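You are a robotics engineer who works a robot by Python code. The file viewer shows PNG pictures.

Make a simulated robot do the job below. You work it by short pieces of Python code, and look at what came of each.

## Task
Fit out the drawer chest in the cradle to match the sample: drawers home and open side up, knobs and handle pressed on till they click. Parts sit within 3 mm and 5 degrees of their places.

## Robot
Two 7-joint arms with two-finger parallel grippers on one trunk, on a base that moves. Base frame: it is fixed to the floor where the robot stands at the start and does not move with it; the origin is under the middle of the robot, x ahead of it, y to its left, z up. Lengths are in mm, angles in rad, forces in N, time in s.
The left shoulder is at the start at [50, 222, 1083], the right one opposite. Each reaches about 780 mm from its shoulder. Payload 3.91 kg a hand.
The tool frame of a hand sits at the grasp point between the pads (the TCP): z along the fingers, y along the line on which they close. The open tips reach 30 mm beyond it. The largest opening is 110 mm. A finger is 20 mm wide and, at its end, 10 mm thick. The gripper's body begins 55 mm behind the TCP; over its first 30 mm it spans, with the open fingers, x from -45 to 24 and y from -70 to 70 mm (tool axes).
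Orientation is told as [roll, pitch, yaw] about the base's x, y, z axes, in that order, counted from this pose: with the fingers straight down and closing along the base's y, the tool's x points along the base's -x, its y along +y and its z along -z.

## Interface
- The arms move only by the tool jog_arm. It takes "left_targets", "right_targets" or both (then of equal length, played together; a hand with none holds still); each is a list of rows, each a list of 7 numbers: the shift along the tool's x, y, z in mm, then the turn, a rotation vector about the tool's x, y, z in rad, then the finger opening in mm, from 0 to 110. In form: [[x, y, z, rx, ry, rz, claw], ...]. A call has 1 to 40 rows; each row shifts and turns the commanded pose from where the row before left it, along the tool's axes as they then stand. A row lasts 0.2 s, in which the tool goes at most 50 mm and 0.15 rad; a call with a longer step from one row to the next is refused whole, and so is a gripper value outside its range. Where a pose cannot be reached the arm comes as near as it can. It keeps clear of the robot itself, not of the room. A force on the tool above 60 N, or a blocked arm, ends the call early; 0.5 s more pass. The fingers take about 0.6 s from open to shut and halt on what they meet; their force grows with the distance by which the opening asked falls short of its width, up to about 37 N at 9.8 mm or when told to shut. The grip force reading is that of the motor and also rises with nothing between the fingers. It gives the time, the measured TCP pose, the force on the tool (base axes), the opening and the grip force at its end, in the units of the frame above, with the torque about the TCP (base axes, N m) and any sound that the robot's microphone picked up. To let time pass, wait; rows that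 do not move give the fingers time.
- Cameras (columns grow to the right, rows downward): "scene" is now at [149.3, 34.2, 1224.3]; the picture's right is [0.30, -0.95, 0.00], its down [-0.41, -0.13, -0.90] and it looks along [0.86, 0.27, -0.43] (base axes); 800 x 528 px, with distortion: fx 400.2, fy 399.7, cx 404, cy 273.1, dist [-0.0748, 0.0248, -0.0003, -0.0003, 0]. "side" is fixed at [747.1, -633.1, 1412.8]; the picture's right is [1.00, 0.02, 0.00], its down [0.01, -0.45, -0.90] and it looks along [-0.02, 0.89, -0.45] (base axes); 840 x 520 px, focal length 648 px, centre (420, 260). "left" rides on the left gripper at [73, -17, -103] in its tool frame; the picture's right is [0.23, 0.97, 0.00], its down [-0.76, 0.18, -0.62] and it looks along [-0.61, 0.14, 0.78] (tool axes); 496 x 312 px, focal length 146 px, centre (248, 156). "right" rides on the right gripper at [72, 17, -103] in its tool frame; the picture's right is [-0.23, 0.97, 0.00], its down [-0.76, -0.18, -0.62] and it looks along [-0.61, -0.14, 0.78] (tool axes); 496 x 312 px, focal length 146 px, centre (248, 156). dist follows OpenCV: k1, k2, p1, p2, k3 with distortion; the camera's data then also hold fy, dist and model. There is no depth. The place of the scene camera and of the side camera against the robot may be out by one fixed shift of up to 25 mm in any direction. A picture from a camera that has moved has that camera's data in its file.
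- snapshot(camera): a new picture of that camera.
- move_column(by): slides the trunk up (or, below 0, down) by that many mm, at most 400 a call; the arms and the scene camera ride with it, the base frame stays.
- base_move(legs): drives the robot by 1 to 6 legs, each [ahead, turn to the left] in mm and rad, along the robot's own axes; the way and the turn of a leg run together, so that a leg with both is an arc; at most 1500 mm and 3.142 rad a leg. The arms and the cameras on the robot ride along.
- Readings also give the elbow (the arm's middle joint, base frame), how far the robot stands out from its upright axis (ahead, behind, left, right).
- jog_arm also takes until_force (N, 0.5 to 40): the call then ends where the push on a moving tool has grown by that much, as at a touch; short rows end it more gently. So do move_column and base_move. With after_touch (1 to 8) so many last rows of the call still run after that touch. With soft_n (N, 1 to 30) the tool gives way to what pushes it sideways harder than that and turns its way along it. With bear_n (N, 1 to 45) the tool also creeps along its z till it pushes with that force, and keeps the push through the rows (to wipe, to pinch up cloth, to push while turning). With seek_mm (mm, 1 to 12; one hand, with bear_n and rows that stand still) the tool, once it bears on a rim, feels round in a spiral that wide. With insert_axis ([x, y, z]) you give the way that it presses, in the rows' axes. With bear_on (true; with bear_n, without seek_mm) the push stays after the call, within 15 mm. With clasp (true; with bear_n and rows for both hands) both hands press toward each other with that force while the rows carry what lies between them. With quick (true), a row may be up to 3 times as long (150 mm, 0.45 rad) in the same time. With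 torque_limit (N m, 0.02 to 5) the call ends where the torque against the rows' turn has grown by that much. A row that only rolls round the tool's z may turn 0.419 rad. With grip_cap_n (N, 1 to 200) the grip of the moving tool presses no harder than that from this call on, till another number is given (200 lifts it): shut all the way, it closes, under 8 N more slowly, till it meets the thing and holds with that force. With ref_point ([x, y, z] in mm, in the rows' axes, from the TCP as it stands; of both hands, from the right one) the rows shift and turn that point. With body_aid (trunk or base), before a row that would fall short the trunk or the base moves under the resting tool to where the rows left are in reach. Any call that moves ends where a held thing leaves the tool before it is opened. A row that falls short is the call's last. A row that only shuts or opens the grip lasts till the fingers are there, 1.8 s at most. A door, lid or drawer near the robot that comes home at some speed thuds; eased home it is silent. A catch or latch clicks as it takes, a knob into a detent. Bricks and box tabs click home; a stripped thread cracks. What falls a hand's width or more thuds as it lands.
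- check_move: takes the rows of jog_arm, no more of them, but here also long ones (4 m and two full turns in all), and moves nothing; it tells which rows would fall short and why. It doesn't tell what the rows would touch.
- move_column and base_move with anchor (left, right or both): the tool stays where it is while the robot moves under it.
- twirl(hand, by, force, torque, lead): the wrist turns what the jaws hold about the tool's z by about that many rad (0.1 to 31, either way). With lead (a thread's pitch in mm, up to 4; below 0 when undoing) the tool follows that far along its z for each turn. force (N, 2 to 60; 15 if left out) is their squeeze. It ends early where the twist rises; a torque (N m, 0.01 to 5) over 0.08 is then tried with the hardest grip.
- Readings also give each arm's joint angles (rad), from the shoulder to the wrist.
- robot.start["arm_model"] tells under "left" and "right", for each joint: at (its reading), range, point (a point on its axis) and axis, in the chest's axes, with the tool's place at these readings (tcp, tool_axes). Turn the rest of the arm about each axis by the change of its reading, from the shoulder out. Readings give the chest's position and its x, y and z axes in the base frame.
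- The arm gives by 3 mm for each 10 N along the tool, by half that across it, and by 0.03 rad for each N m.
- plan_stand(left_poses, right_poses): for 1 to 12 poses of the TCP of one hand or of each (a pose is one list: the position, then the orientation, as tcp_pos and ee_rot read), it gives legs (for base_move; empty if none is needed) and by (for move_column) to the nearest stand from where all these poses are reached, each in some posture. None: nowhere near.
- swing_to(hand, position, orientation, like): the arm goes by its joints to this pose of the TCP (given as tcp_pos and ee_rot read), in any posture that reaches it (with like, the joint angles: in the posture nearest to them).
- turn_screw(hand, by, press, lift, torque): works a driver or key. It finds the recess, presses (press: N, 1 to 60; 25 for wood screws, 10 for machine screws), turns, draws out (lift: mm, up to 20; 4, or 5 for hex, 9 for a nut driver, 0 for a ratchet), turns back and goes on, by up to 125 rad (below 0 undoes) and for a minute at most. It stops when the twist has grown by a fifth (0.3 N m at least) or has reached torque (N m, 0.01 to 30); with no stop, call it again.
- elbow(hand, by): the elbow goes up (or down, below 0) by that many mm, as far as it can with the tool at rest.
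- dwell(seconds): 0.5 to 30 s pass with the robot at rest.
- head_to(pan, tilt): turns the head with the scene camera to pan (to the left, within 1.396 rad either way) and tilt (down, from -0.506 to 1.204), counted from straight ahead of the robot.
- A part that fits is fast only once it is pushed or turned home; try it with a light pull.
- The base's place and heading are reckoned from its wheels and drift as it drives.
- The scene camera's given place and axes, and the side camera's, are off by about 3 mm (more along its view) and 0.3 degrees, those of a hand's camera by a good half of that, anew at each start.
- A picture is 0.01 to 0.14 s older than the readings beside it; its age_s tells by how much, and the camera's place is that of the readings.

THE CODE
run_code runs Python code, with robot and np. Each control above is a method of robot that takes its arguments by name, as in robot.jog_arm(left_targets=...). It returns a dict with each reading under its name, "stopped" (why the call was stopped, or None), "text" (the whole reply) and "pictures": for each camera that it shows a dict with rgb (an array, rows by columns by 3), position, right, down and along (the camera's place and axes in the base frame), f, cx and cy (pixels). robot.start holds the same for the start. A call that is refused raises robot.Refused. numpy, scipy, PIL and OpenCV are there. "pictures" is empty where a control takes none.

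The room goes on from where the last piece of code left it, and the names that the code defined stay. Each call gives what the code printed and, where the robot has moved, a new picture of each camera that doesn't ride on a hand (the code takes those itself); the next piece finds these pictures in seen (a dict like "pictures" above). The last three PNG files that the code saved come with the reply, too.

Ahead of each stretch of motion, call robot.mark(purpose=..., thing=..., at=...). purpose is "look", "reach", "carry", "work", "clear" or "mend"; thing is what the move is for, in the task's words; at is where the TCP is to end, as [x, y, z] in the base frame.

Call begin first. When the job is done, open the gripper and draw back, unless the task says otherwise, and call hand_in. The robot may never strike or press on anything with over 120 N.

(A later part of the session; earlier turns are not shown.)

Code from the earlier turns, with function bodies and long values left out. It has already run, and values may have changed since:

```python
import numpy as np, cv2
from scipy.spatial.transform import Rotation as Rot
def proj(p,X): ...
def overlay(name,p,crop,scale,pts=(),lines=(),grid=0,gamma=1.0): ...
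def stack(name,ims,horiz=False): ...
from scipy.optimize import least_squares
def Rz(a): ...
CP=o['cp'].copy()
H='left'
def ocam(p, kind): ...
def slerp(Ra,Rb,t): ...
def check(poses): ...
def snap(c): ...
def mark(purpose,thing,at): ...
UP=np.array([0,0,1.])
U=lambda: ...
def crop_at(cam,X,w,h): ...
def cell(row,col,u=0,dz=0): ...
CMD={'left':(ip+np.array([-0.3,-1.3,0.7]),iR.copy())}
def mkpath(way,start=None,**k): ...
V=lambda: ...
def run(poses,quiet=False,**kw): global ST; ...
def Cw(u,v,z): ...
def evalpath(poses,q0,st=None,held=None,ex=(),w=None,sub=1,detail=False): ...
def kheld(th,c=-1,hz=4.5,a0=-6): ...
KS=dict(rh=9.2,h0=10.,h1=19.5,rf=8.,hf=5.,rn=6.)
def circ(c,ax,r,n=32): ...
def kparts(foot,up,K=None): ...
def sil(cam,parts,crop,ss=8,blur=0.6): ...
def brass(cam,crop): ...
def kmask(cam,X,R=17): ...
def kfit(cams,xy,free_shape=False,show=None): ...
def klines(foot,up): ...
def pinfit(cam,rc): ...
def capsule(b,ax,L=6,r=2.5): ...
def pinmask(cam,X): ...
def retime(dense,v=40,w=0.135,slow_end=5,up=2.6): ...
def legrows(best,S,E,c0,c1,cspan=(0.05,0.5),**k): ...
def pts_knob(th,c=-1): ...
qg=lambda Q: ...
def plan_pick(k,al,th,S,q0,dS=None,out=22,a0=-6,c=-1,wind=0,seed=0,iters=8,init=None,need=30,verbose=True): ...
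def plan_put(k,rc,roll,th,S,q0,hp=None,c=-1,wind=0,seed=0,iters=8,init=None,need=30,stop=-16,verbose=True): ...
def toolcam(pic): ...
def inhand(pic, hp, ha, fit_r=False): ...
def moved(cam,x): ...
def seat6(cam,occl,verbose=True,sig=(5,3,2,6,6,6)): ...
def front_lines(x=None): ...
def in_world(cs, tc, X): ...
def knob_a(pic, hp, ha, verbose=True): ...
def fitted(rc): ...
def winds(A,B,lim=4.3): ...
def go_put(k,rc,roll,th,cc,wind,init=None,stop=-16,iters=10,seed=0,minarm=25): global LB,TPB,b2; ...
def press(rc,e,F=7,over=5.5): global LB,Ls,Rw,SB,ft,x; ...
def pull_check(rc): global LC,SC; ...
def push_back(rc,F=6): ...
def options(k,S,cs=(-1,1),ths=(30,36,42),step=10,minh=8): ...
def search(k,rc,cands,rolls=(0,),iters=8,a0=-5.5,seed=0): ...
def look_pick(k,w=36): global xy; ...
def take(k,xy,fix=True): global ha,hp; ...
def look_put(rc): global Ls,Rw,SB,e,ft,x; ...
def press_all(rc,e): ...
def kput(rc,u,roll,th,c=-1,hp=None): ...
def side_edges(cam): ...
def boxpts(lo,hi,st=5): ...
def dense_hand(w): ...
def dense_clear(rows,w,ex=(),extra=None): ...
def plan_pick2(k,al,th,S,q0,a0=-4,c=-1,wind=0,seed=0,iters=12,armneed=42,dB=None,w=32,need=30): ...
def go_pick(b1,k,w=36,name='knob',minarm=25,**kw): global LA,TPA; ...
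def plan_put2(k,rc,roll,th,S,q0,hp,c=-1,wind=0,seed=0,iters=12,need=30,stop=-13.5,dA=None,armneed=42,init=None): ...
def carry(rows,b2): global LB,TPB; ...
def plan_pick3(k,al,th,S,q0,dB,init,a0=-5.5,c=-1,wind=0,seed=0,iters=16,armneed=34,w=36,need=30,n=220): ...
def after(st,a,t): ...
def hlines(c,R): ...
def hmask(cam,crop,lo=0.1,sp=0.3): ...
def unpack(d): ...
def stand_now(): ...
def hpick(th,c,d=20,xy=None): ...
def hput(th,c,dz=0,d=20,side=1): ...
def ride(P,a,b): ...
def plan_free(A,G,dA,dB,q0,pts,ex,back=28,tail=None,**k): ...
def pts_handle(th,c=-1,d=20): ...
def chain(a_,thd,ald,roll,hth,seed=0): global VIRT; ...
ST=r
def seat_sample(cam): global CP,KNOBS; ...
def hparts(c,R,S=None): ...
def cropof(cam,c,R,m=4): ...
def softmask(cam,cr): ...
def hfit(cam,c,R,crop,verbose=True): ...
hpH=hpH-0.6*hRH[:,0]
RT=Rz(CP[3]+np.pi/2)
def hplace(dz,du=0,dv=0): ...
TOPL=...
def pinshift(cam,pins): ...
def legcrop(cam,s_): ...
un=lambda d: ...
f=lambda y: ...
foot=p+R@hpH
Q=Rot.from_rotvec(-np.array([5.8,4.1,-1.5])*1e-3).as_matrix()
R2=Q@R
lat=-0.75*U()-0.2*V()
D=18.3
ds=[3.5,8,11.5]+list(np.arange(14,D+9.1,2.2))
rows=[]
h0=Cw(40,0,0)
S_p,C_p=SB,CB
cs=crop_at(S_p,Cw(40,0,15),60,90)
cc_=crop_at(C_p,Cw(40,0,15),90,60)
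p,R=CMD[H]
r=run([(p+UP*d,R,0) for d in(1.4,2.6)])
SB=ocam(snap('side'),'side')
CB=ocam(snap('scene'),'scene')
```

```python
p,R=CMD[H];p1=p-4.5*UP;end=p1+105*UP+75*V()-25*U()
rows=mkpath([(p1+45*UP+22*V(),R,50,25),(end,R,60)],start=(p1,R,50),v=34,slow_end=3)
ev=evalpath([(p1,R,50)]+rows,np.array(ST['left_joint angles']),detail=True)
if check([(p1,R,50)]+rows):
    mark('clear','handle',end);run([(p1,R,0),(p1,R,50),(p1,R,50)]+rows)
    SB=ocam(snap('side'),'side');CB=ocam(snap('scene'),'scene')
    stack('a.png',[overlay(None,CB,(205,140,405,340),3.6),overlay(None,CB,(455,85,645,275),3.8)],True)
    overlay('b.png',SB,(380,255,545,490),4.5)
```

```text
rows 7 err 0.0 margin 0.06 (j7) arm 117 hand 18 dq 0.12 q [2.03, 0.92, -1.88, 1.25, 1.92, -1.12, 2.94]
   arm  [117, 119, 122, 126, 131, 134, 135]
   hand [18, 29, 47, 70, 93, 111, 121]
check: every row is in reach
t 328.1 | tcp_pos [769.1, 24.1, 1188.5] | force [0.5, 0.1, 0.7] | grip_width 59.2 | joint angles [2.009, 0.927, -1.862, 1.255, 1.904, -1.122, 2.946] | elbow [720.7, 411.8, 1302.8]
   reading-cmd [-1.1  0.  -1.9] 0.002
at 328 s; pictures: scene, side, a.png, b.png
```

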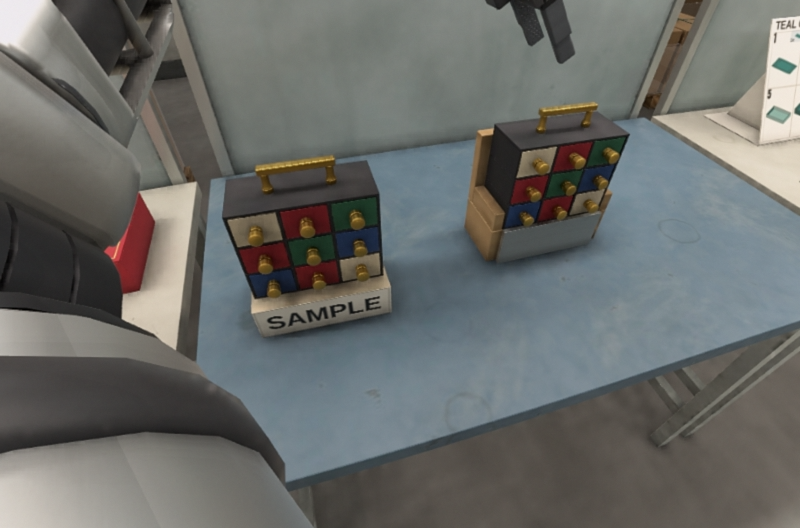

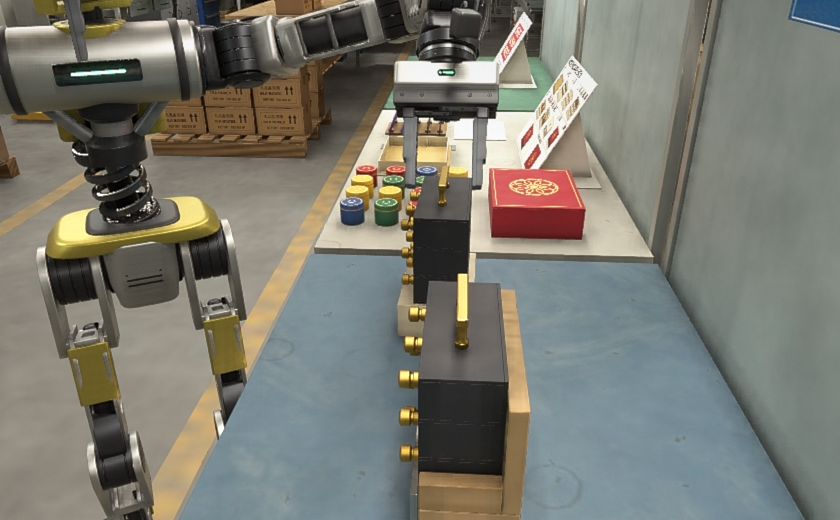

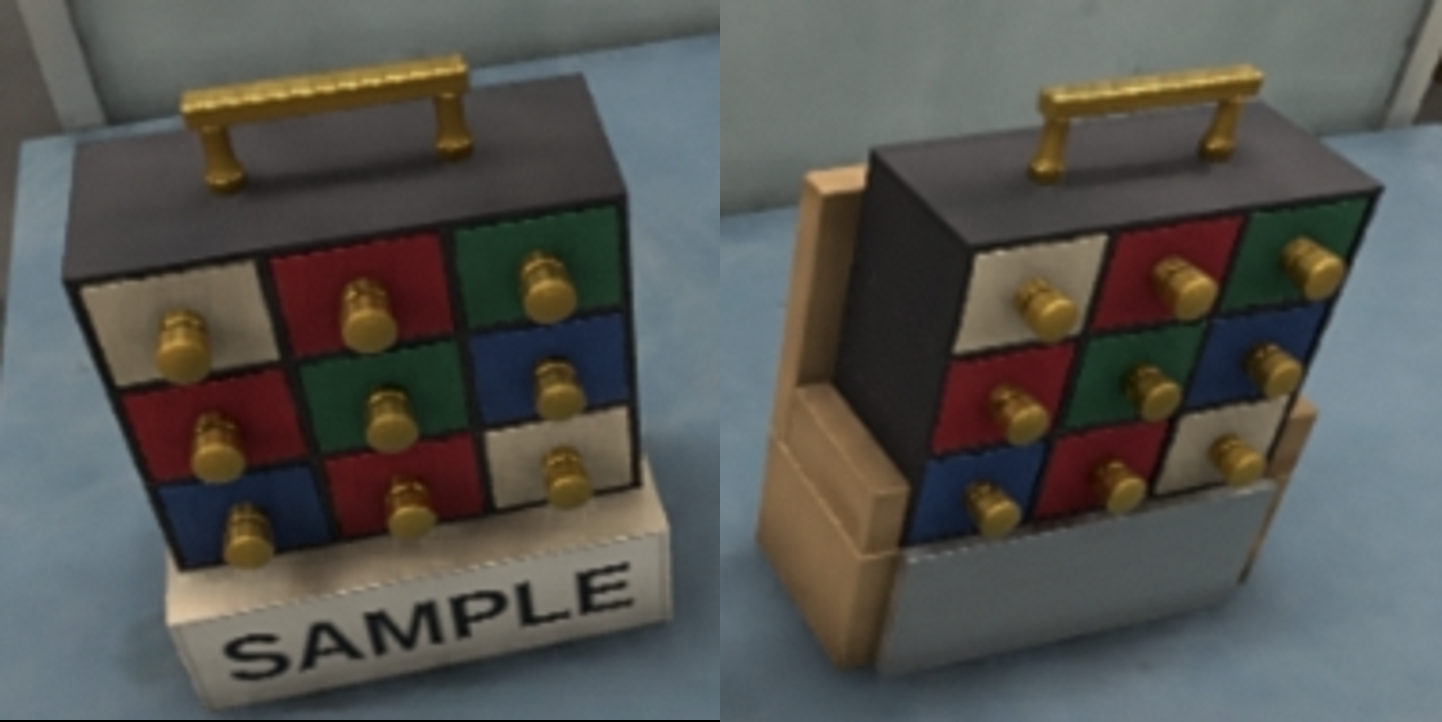

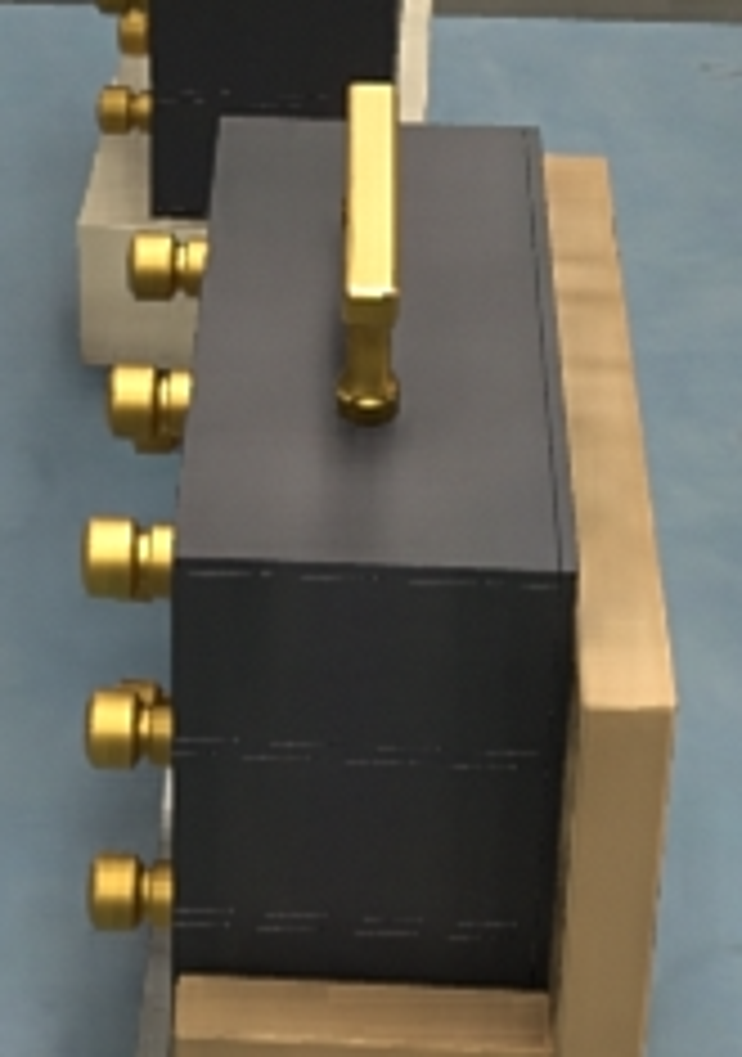

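```python
Cs,xs=seat6(CB,[],sig=(4,4,1,1,1,1));KS2=dict(KS,h1=20.5)
L=[]
for r_ in range(3):
    row=[]
    for c in range(3):
        b=cell(r_,c,0,21)+xs[6+3*r_+c]*V();q=proj(Cs,np.concatenate(kparts(b,-U())));cr=np.r_[np.floor(q.min(0))-2,np.ceil(q.max(0))+3].astype(int)
        a=Cs['rgb'][cr[1]:cr[3],cr[0]:cr[2]].astype(float);m=np.clip(((np.minimum(a[...,0],a[...,1]*1.25)-a[...,2])/(a.sum(2)/3+20)-0.3)/0.3,0,1)
        y=least_squares(lambda y:(sil(Cs,kparts(b+(y[0]-100)*U(),-U(),KS2),cr)-m).ravel(),[100.],diff_step=0.003).x-100;row.append(round(float(y[0]),1));L+=klines(b,-U())[:16]
    print('row',r_,'knob depth off its place (mm, + is inward):',row)
print(side_edges(SB))
Ls_=[l for r_ in range(3) for c in range(3) for l in klines(cell(r_,c,0,21),-U())[:16]]
stack('a.png',[overlay(None,Cs,(500,135,635,240),7,lines=L),overlay(None,SB,(390,295,440,470),4.2,lines=Ls_)],True)
```

```text
seated by [-1.14 -0.88 -0.61 -0.01  0.29 -0.02] drawer dv [-0.1 -0.3 -0.1  0.2 -0.7  0.1  0.7  0.6 -0.4] grow 0.46 n 202 rms 0.17
row 0 knob depth off its place (mm, + is inward): [0.2, -1.0, 0.3]
row 1 knob depth off its place (mm, + is inward): [-0.0, -1.3, -0.9]
row 2 knob depth off its place (mm, + is inward): [-0.1, -1.7, -0.0]
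[('top right', -0.25), ('top left', 0.3), ('top back L', 0.25), ('top back R', 0.4), ('front R', -0.4), ('back low', 2.6)]
at 328 s; pictures: a.png
```

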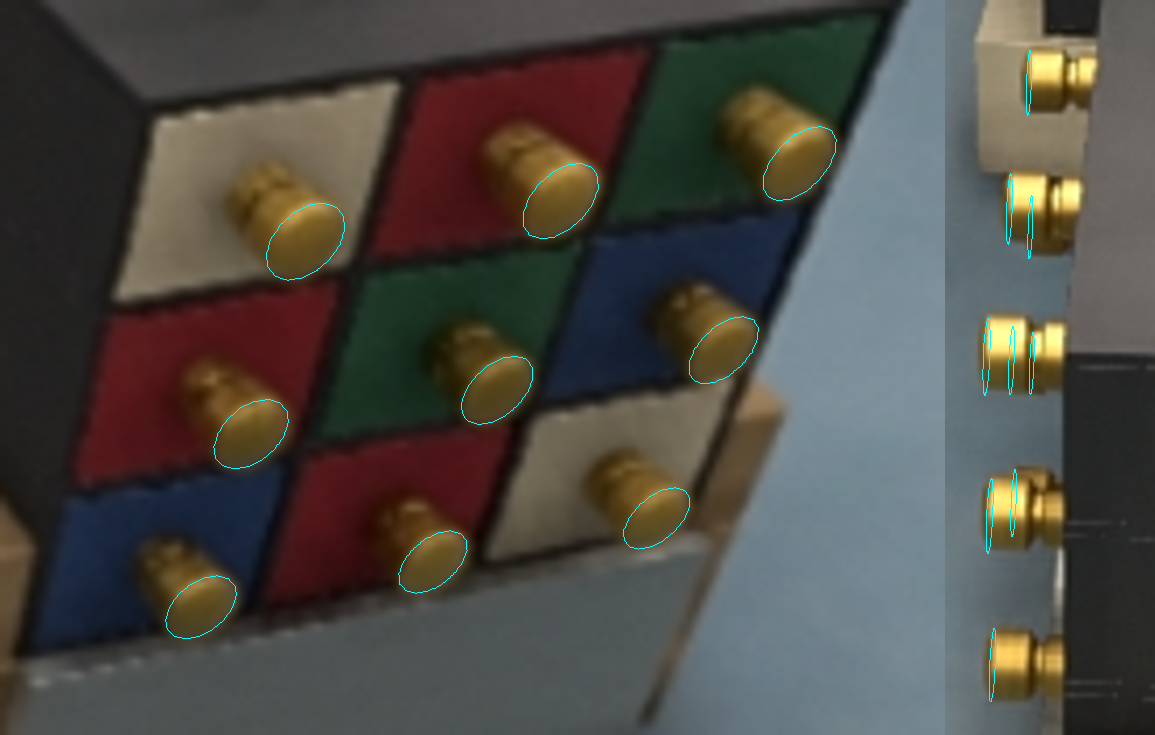

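Request:
hand_in()

```text
Handed in.
```

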